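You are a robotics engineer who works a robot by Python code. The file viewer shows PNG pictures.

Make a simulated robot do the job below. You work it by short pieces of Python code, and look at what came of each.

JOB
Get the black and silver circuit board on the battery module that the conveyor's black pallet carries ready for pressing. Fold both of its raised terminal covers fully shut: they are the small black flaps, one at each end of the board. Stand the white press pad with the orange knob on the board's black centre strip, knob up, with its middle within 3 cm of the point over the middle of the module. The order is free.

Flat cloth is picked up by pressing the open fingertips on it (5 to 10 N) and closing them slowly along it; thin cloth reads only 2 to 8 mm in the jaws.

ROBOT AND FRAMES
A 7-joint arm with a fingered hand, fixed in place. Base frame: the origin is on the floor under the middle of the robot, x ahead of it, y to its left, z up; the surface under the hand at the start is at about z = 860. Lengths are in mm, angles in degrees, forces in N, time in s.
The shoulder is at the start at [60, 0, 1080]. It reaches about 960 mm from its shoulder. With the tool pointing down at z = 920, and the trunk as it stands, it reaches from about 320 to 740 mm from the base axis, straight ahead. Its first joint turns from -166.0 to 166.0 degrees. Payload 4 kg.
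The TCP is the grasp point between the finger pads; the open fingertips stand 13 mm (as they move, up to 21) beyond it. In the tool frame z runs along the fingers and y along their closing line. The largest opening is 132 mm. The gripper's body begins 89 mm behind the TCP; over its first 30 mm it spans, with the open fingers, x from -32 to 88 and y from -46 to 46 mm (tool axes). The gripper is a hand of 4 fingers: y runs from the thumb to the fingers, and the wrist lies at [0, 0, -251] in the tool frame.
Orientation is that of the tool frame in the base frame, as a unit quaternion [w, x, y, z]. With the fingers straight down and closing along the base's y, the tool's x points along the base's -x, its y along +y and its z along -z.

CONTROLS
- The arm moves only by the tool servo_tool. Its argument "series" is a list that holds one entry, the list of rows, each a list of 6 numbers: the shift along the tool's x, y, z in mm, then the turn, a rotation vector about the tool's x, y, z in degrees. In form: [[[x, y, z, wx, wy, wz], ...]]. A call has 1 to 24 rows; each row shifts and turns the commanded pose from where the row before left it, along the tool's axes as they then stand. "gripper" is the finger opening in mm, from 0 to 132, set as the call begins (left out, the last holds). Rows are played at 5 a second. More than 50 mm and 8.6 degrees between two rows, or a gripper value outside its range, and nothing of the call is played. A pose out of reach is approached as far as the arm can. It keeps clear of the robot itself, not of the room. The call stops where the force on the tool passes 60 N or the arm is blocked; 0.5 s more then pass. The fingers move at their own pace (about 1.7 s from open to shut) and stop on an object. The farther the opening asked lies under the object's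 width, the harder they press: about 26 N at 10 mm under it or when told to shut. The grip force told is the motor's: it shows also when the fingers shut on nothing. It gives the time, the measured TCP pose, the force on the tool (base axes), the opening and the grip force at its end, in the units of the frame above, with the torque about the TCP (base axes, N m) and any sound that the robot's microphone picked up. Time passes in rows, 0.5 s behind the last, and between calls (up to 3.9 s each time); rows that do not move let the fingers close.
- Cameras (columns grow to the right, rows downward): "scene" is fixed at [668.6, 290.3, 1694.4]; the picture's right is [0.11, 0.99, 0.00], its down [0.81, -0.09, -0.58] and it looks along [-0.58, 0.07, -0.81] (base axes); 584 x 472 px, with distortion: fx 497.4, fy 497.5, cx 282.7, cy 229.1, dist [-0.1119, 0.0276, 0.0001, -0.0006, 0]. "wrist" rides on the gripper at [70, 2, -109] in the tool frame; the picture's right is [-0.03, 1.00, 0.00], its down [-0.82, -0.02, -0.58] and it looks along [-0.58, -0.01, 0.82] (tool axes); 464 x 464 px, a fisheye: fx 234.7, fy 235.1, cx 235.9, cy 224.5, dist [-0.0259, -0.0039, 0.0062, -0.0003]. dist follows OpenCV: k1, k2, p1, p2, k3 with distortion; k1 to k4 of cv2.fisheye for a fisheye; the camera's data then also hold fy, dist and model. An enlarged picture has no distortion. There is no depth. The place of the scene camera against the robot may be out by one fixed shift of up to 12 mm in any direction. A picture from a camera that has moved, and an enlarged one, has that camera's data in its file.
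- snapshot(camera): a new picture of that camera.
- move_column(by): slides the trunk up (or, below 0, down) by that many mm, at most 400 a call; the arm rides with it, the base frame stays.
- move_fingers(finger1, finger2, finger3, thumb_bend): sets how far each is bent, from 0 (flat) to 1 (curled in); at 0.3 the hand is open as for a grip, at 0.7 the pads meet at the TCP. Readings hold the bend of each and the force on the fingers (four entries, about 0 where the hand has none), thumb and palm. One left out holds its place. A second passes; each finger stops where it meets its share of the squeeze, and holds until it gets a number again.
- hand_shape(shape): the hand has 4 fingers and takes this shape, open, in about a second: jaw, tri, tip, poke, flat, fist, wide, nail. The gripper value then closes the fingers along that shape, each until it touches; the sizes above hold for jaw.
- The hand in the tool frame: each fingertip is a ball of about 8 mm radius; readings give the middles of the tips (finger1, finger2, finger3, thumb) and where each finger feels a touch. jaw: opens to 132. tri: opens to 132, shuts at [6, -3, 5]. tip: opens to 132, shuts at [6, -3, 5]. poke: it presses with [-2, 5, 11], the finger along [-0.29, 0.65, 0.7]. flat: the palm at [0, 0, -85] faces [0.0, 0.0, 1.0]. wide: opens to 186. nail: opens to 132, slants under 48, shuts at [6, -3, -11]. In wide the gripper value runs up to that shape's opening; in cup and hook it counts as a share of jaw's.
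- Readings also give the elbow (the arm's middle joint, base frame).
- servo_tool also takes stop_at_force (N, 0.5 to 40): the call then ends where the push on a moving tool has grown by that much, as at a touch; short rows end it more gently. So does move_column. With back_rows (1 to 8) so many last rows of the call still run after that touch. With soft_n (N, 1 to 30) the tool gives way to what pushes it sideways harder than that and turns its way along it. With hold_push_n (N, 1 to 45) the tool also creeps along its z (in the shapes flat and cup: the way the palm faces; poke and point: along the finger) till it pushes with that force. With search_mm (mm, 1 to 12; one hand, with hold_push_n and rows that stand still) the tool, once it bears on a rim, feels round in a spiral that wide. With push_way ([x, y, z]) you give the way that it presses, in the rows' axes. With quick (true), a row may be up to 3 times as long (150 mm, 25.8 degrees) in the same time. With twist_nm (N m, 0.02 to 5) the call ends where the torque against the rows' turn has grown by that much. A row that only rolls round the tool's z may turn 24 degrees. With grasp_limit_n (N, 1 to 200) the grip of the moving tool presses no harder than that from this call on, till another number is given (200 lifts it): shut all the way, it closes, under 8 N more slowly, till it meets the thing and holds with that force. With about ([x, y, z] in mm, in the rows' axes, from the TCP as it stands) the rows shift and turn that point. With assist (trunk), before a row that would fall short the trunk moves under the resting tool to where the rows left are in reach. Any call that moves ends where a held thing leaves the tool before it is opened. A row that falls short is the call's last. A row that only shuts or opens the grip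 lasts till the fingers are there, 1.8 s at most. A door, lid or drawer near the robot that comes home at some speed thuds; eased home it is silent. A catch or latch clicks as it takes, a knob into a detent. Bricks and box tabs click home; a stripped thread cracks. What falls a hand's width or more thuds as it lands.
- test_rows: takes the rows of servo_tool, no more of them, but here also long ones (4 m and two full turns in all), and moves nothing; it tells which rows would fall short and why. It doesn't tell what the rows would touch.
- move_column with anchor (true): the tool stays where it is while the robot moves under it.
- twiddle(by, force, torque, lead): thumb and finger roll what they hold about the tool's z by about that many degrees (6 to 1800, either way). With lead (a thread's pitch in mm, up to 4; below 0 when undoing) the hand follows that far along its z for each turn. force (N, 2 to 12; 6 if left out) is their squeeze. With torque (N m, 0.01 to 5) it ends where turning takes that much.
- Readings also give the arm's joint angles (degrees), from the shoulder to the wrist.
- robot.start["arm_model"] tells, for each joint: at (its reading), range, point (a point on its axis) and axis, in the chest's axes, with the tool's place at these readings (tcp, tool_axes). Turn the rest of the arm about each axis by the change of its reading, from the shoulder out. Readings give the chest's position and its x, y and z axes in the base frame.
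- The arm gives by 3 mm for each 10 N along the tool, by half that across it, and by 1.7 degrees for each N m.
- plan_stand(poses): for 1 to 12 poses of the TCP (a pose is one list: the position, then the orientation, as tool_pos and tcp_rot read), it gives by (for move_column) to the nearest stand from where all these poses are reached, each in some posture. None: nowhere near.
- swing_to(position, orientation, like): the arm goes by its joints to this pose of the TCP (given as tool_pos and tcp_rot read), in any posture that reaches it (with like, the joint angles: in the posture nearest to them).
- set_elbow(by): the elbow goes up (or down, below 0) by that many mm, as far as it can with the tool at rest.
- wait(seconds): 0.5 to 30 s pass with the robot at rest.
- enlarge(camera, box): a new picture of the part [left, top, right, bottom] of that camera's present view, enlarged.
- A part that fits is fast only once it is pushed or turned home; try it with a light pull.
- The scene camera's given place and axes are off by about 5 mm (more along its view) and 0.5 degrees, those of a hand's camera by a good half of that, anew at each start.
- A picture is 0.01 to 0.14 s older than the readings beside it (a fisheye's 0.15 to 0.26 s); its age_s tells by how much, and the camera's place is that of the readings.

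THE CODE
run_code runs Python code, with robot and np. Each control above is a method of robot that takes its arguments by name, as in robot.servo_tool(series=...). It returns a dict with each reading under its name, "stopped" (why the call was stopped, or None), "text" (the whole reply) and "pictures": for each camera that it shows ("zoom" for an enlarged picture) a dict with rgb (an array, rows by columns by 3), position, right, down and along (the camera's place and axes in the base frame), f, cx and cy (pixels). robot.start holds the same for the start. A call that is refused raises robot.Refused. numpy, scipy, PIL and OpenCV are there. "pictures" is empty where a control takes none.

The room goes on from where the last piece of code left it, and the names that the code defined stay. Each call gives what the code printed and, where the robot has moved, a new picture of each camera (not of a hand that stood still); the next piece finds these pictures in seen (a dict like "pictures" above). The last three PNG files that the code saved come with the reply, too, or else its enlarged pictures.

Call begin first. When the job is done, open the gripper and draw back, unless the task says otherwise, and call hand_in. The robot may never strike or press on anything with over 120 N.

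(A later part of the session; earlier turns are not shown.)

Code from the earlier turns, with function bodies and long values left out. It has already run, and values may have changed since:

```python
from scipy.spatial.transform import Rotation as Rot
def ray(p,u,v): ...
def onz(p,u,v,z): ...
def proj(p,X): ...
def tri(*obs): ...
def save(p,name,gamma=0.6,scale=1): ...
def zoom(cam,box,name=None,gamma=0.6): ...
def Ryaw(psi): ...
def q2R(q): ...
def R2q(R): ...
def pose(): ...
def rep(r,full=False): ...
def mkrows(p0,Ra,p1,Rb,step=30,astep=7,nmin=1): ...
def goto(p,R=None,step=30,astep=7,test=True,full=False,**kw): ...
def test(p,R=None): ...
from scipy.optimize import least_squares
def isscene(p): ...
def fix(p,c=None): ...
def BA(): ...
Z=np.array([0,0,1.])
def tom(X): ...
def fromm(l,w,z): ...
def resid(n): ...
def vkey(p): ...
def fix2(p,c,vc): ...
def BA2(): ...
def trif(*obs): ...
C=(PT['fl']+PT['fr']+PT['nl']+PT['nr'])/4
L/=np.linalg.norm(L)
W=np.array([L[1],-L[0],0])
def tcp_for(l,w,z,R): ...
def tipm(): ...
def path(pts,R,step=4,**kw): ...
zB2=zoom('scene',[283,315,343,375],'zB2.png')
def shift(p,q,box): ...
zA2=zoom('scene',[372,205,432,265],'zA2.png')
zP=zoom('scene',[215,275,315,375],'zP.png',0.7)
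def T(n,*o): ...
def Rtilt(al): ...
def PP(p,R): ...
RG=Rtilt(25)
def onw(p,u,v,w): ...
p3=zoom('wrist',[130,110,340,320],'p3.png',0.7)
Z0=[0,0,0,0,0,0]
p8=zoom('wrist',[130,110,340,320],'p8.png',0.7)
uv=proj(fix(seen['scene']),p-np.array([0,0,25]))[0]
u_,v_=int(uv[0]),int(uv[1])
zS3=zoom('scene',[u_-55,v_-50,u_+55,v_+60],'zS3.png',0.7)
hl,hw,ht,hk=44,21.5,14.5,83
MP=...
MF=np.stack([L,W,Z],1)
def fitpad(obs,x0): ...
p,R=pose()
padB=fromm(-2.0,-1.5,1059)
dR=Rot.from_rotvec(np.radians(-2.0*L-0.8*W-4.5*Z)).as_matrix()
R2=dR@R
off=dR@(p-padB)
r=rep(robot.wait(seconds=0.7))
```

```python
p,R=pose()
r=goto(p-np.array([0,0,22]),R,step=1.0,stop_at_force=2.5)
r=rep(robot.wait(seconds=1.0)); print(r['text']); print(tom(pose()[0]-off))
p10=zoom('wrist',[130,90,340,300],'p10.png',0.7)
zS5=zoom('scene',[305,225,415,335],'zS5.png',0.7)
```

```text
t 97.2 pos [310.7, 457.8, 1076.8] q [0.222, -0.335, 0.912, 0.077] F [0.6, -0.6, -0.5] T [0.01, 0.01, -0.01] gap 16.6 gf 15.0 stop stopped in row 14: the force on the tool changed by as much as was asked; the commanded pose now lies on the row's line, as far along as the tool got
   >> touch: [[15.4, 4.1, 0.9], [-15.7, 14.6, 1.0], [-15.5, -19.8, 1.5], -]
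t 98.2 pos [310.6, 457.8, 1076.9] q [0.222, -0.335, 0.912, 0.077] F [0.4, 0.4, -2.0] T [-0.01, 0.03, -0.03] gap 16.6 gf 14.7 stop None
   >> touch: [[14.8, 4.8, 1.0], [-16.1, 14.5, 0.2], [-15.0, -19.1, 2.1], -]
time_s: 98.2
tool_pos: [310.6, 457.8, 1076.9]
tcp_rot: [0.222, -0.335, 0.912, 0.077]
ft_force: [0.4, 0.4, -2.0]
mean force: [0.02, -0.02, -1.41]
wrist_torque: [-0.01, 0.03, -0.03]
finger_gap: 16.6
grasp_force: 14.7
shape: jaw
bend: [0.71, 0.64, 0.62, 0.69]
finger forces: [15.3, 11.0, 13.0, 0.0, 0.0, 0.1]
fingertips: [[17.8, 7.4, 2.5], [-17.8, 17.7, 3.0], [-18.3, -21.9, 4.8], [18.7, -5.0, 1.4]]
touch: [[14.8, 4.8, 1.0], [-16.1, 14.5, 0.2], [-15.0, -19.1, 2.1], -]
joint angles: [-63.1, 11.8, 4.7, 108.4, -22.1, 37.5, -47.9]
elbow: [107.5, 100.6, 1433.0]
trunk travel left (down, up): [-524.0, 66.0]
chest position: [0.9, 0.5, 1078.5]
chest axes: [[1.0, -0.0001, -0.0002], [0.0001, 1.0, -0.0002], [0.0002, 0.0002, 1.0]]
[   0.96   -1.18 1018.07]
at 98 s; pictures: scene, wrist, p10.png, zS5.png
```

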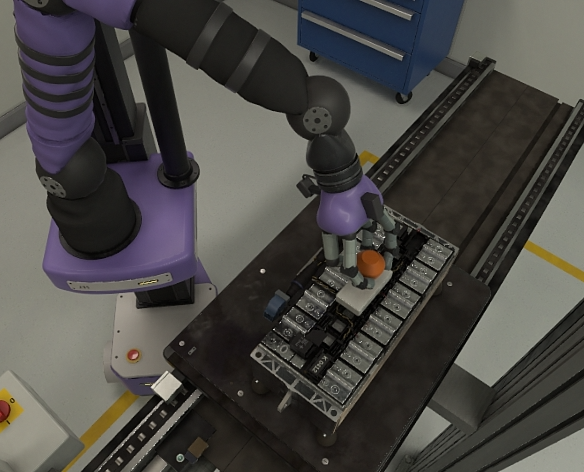

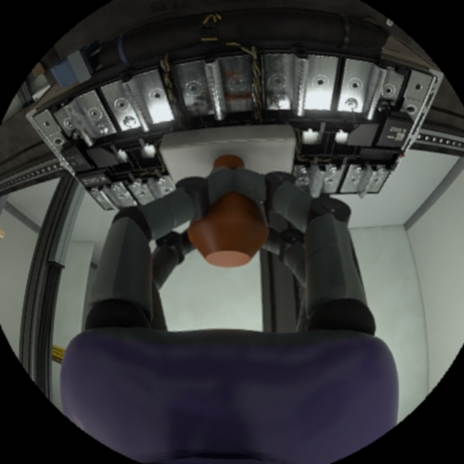

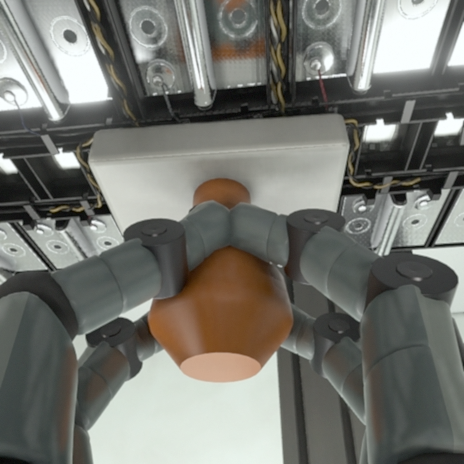

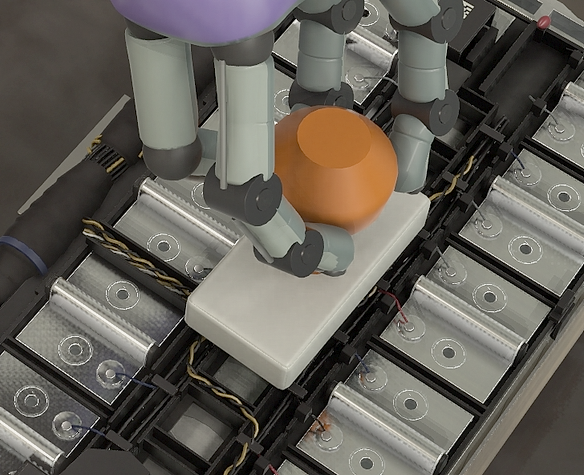

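```python
for i in range(6):
    p,R=pose(); d=R.T@np.array([0,0,-1.0])
    r=rep(robot.servo_tool(series=[[list(map(float,d))+[0,0,0]]+[Z0]*4]))
    mf=r.get('mean force'); print(mf,tom(pose()[0]-off))
    if mf is None or mf[2]>0.3: break
p11=zoom('wrist',[130,90,340,300],'p11.png',0.7)
zS6=zoom('scene',[305,225,415,335],'zS6.png',0.7)
```

```text
t 99.2 pos [311.6, 458.5, 1075.3] q [0.222, -0.335, 0.912, 0.077] F [0.3, -0.3, -1.2] T [-0.03, 0.03, 0.0] gap 16.6 gf 14.7 stop None
   >> touch: [[14.7, 4.1, 1.1], [-15.4, 15.4, 1.2], [-15.2, -19.2, 1.6], -]
[0.1, -0.24, -1.24] [   0.75    0.02 1016.47]
t 100.3 pos [309.6, 456.9, 1075.0] q [0.221, -0.336, 0.912, 0.079] F [-0.8, 0.3, -1.0] T [0.01, 0.01, -0.02] gap 16.5 gf 15.4 stop None
   >> touch: [[15.6, 2.8, 0.8], [-15.7, 13.3, 0.9], [-15.4, -18.8, 1.9], -]
[0.2, -0.26, -0.71] [   1.03   -2.53 1016.17]
t 101.4 pos [309.6, 457.0, 1074.8] q [0.221, -0.336, 0.912, 0.079] F [-0.3, 0.0, 2.7] T [-0.04, 0.06, 0.0] gap 16.5 gf 15.1 stop None
   >> touch: [[15.6, 2.8, 1.0], [-16.0, 14.9, 0.2], [-15.4, -18.8, 2.4], -]
[0.03, -0.32, 2.61] [   1.1    -2.46 1015.97]
at 101 s; pictures: scene, wrist, p11.png, zS6.png
```

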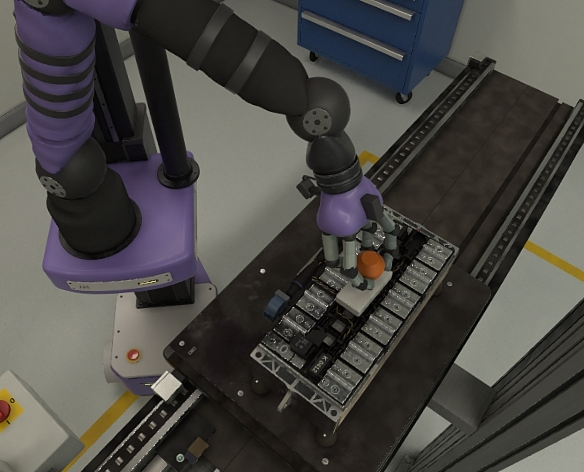

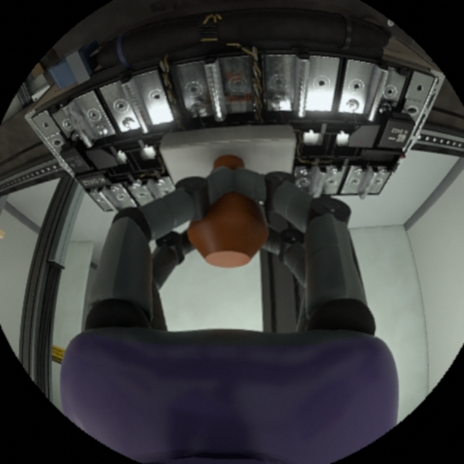

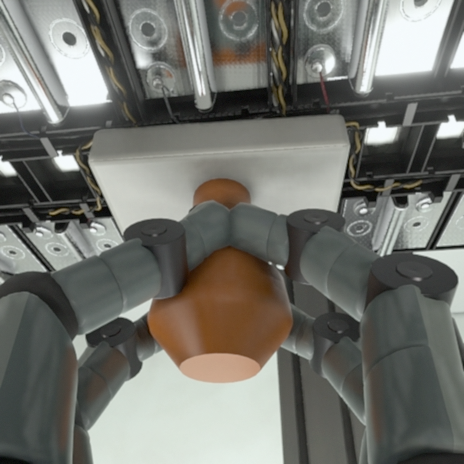

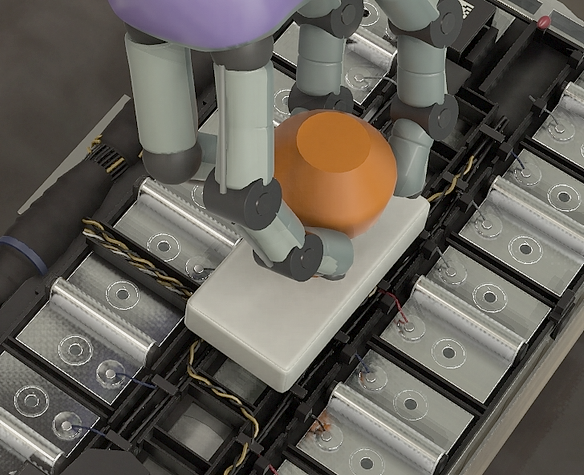

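```python
r=rep(robot.servo_tool(series=[[Z0]*4],grasp_limit_n=4)); print(r['fingertips'],r['finger forces'])
r=rep(robot.servo_tool(series=[[Z0]*4],gripper=50)); print(r['fingertips'],r['finger forces'])
r=rep(robot.servo_tool(series=[[Z0]*4],gripper=100)); print(r['fingertips'],r['finger forces'])
p12=zoom('wrist',[130,90,340,300],'p12.png',0.7)
zS7=zoom('scene',[305,225,415,335],'zS7.png',0.7)
```

```text
t 102.7 pos [309.9, 457.7, 1073.6] q [0.222, -0.336, 0.912, 0.078] F [0.6, 0.8, 0.9] T [0.02, 0.03, -0.01] gap 17.9 gf 4.0 stop None
   >> touch: [[12.8, 7.6, 1.4], [-14.4, 16.2, 1.7], [-15.5, -18.5, 1.2], -]
[[18.5, 9.4, 2.7], [-17.7, 19.8, 4.2], [-18.3, -21.9, 4.8], [19.2, -8.8, 2.4]] [3.7, 3.0, 3.9, 0.1, 0.1, 0.0]
t 104.2 pos [309.8, 457.9, 1073.4] q [0.222, -0.336, 0.912, 0.078] F [0.3, 0.1, -0.8] T [0.0, -0.01, 0.01] gap 49.5 gf 0.0 stop None
[[18.1, 31.6, 6.2], [-17.4, 33.2, 5.4], [-17.1, -33.3, 4.8], [18.9, -32.6, 5.0]] [0.1, 0.0, 0.0, 0.1, 0.0, 0.1]
t 106.0 pos [309.8, 457.9, 1073.4] q [0.222, -0.336, 0.912, 0.078] F [-0.6, 0.6, 0.7] T [-0.01, -0.01, -0.01] gap 99.9 gf 0.0 stop None
[[18.6, 58.7, 5.0], [-17.6, 58.5, 6.2], [-18.2, -58.1, 5.7], [18.9, -57.3, 4.8]] [0.0, 0.0, 0.1, 0.0, 0.0, 0.0]
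at 106 s; pictures: scene, wrist, p12.png, zS7.png
```

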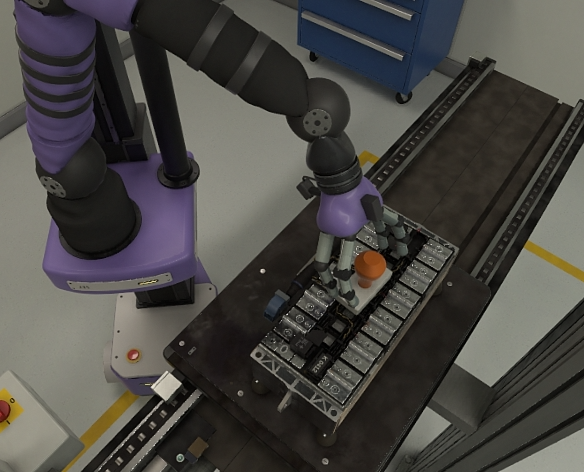

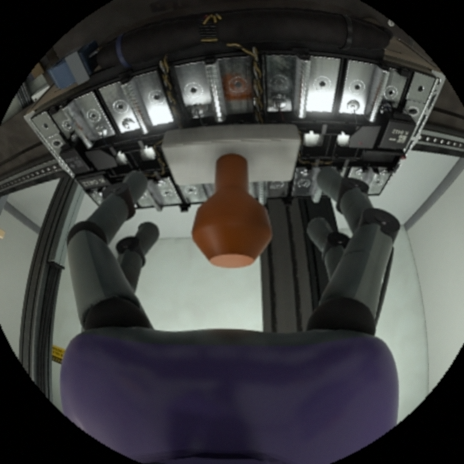

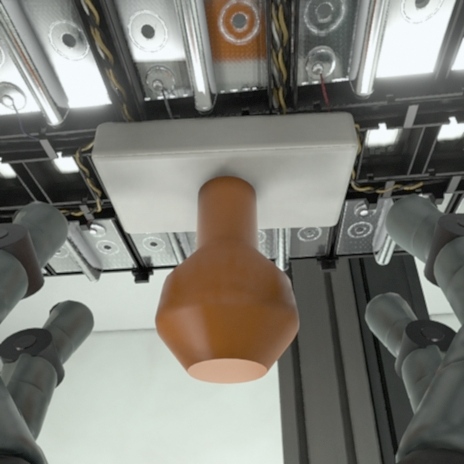

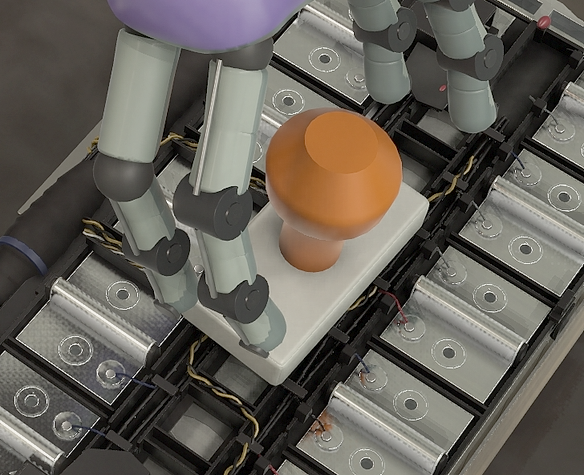

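```python
p,R=pose()
r=goto(p-R[:,2]*90,R,step=10,stop_at_force=4)
r=goto(fromm(0,-130,1170),Rtilt(10),step=20,astep=4,gripper=132)
r=rep(robot.wait(seconds=0.8))
f1=zoom('wrist',[100,90,370,330],'f1.png',0.7)
f2=zoom('scene',[240,190,470,430],'f2.png',0.7)
f3=zoom('scene',[305,225,415,335],'f3.png',0.7)
```

```text
t 110.1 pos [277.6, 430.2, 1151.7] q [0.222, -0.336, 0.912, 0.078] F [0.1, -0.7, 0.7] T [0.03, -0.02, -0.04] gap 99.9 gf 0.1 stop None
t 111.5 pos [226.2, 369.2, 1172.2] q [0.084, -0.378, 0.921, 0.031] F [1.0, -0.3, -0.9] T [0.0, -0.04, 0.01] gap 131.7 gf 0.0 stop None
t 112.3 pos [226.5, 369.7, 1172.6] q [0.084, -0.379, 0.921, 0.031] F [0.2, 0.2, 0.0] T [0.03, -0.01, 0.01] gap 131.7 gf 0.0 stop None
at 112 s; pictures: scene, wrist, f1.png, f2.png, f3.png
```

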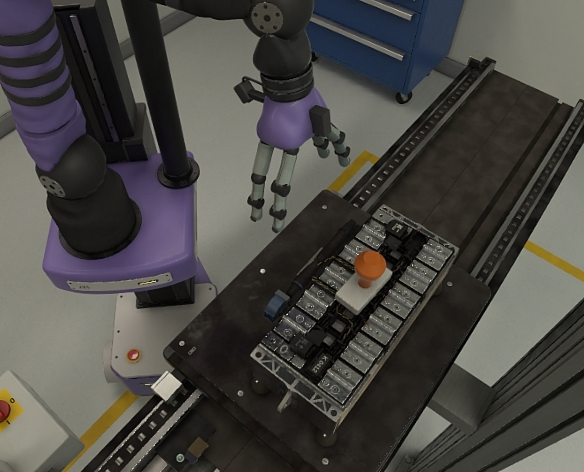

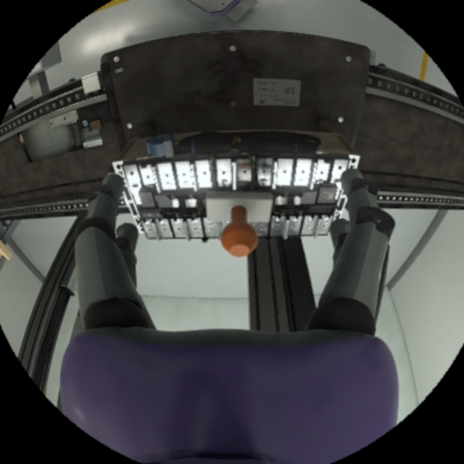

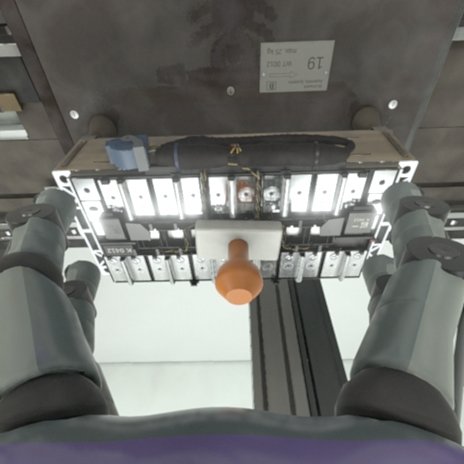

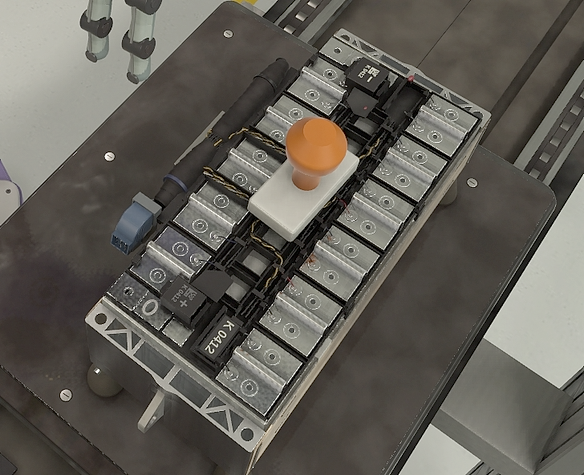

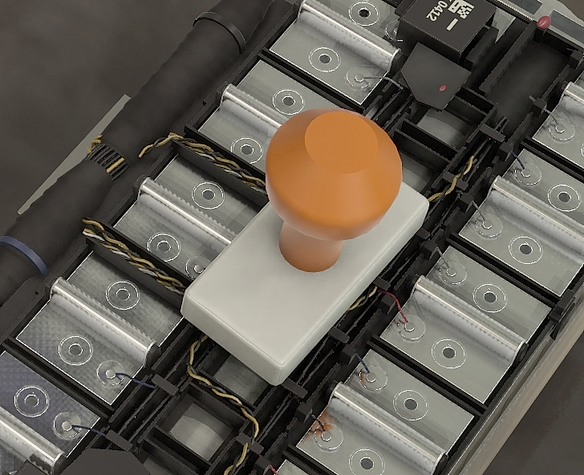

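```python
x_f=fitpad([(p12,'b_mm',98,124),(p12,'b_pm',351,113),(p12,'t_mm',92,156),(p12,'t_pm',360,145),(p12,'t_pp',336,225),(p12,'t_mp',124,232),(p12,'k',227,371),
  (f3,'t_mm',185,292),(f3,'t_mp',283,364),(f3,'b_mp',276,385),(f3,'b_mm',181,314),(f3,'t_pp',427,200),(f3,'k',341,141)],[0,0,1015])
gA=zoom('scene',[383,217,409,243],'gA.png',0.5)
gB=zoom('scene',[289,332,315,358],'gB.png',0.5)
def onl(p,u,v,l):
    o,d=ray(fix(p),u,v); t=(l-(o-C)@L)/(d@L); return tom(o+t*d)
def ang(p,h,f_,z):
    H=tom(onz(fix(p),*h,z)); F=onl(p,*f_,H[0]); return H,F,round(float(np.degrees(np.arctan2(F[2]-H[2],H[1]-F[1]))),1)
print('B',ang(zB2,(226,303),(108,222),1020),ang(zB2,(291,218),(182,132),1020))
print('A',ang(zA2,(270,254),(158,194),1020),ang(zA2,(336,170),(226,109),1020))
```

```text
pad bottom centre [   2.75   -4.57 1013.92] rot about L,W,Z 0.9762478668382426 0.10702681147764882 -2.848368833364142 scene off [-2.32 -0.05  0.42] rms 0.4771910091587742
B (array([-138.77,   -9.47, 1020.  ]), array([-138.77,  -36.46, 1016.24]), -7.9) (array([-118.55,  -10.07, 1020.  ]), array([-118.55,  -35.22, 1022.21]), 5.0)
A (array([ 115.47,   -9.75, 1020.  ]), array([ 115.47,  -36.49, 1017.97]), -4.3) (array([ 142.76,  -10.16, 1020.  ]), array([ 142.76,  -36.83, 1019.11]), -1.9)
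at 112 s; pictures: gA.png, gB.png
```

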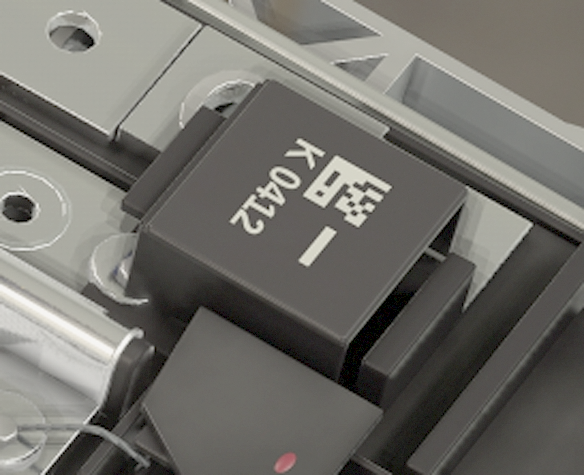

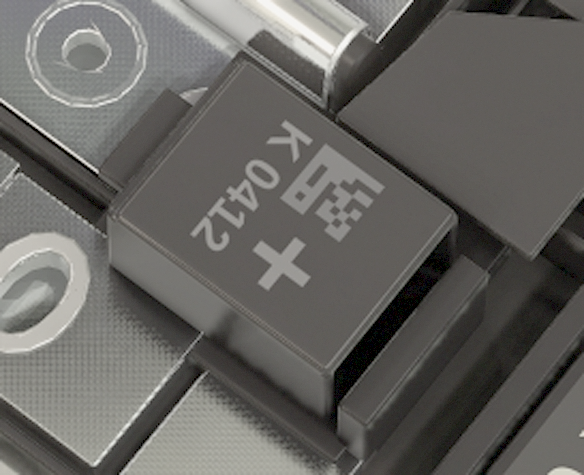

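```python
print('A',ang(gA,(346,341),(145,226),1020)[2],ang(gA,(467,187),(266,80),1020)[2])
print('B',ang(gB,(328,371),(112,213),1020)[2],ang(gB,(459,214),(243,54),1020)[2])
# low view of near flap B along the hinge, from beyond the near end would need yaw 135; use oblique views from the robot side instead
Rv=Rtilt(25)
test(fromm(131,-115,1075),Rv)
r=goto(fromm(131,-115,1075),Rv,step=20,astep=4,stop_at_force=5)
r=rep(robot.wait(seconds=0.8))
uv=proj(fix(robot.snapshot(camera='wrist')['pictures']['wrist']),fromm(131,-25,1014))[0]; u_,v_=map(int,uv)
kA=zoom('wrist',[u_-35,v_-35,u_+35,v_+35],'kA.png',0.55)
r=goto(fromm(-129,-115,1075),Rv,step=25)
r=rep(robot.wait(seconds=0.8))
uv=proj(fix(robot.snapshot(camera='wrist')['pictures']['wrist']),fromm(-129,-25,1014))[0]; u_,v_=map(int,uv)
kB=zoom('wrist',[u_-35,v_-35,u_+35,v_+35],'kB.png',0.55)
```

```text
A -1.6 -3.5
B -3.0 -0.1
every row is in reach
fingertips at the last pose, as now bent (base frame): [[80.0, 514.0, 1062.0], [103.0, 536.0, 1077.0], [207.0, 431.0, 1077.0], [184.0, 408.0, 1061.0]]
t 119.2 pos [143.2, 471.3, 1073.2] q [0.196, -0.372, 0.904, 0.081] F [-0.8, -0.5, 1.0] T [0.0, 0.02, -0.04] gap 131.7 gf 0.0 stop None
t 120.0 pos [143.4, 471.1, 1073.4] q [0.196, -0.372, 0.904, 0.081] F [-0.7, 0.1, 0.2] T [-0.01, -0.02, -0.02] gap 131.7 gf 0.1 stop None
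t 122.7 pos [325.6, 286.1, 1075.4] q [0.201, -0.373, 0.902, 0.085] F [-0.4, 0.2, -0.6] T [0.01, -0.04, 0.05] gap 131.7 gf 0.1 stop None
t 123.5 pos [326.1, 286.4, 1075.3] q [0.201, -0.372, 0.902, 0.084] F [-0.2, 0.2, -0.1] T [-0.02, 0.01, 0.06] gap 131.7 gf 0.1 stop None
at 123 s; pictures: scene, wrist, kA.png, kB.png
```

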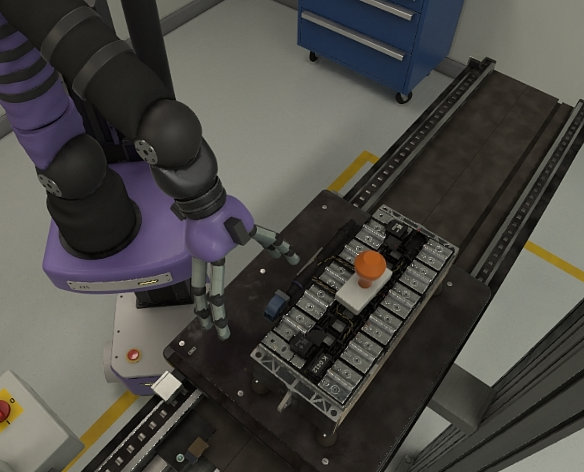

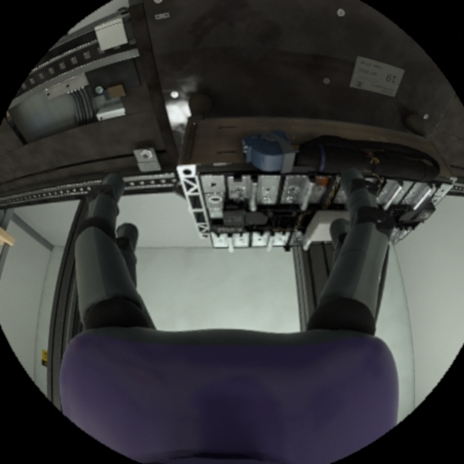

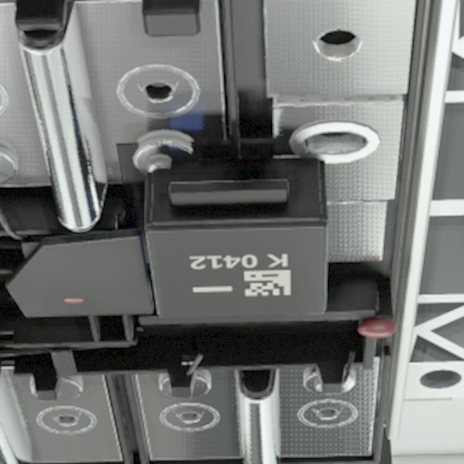

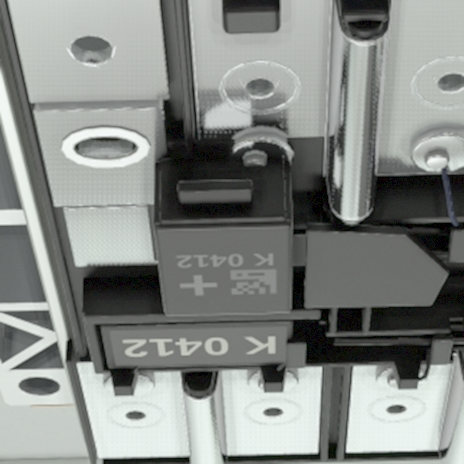

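```python
r=goto(fromm(-110,-140,1150),Rtilt(12),step=20,astep=4)
r=goto(fromm(20,-150,1230),Rtilt(0),step=25,astep=4)
r=rep(robot.wait(seconds=2))
f4=zoom('scene',[305,225,415,335],None)
print('pad drift px',shift(f3,f4,(170,100,440,400)))
f5=zoom('scene',[240,190,470,430],'f5.png',0.7)
```

```text
t 124.9 pos [294.4, 282.6, 1150.3] q [0.098, -0.379, 0.919, 0.041] F [-0.2, 0.9, -0.9] T [-0.01, -0.03, 0.01] gap 131.7 gf 0.1 stop None
t 126.7 pos [197.2, 369.3, 1228.8] q [0.0, -0.379, 0.925, -0.001] F [-0.6, -1.1, 0.5] T [-0.01, 0.0, 0.0] gap 131.7 gf 0.0 stop None
t 128.7 pos [197.6, 369.6, 1228.4] q [-0.001, -0.379, 0.925, -0.001] F [0.1, 0.1, 0.2] T [0.0, 0.04, 0.03] gap 131.7 gf 0.1 stop None
pad drift px (0.999, array([ 0.01, -0.  ], dtype=float32))
at 129 s; pictures: scene, wrist, f5.png
```

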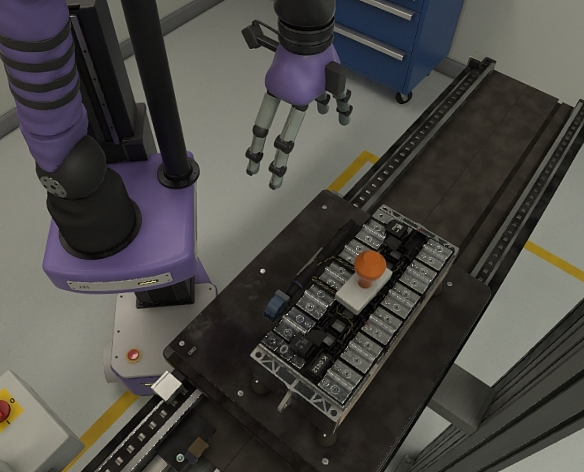

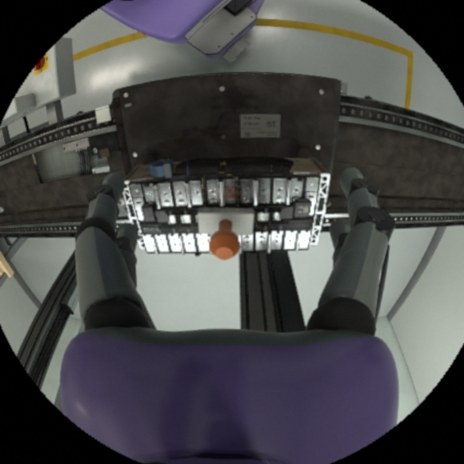

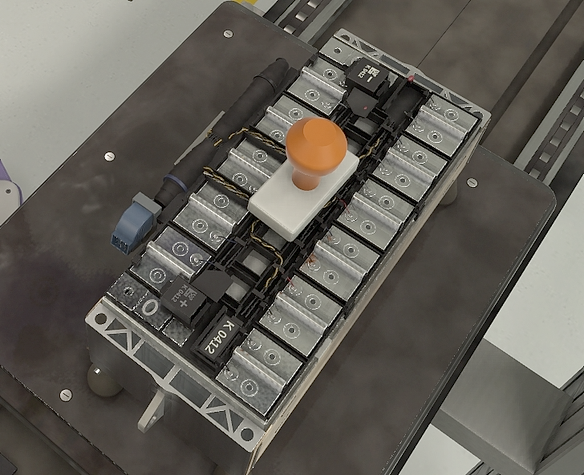

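Request:
hand_in()

```text
Handed in.
```

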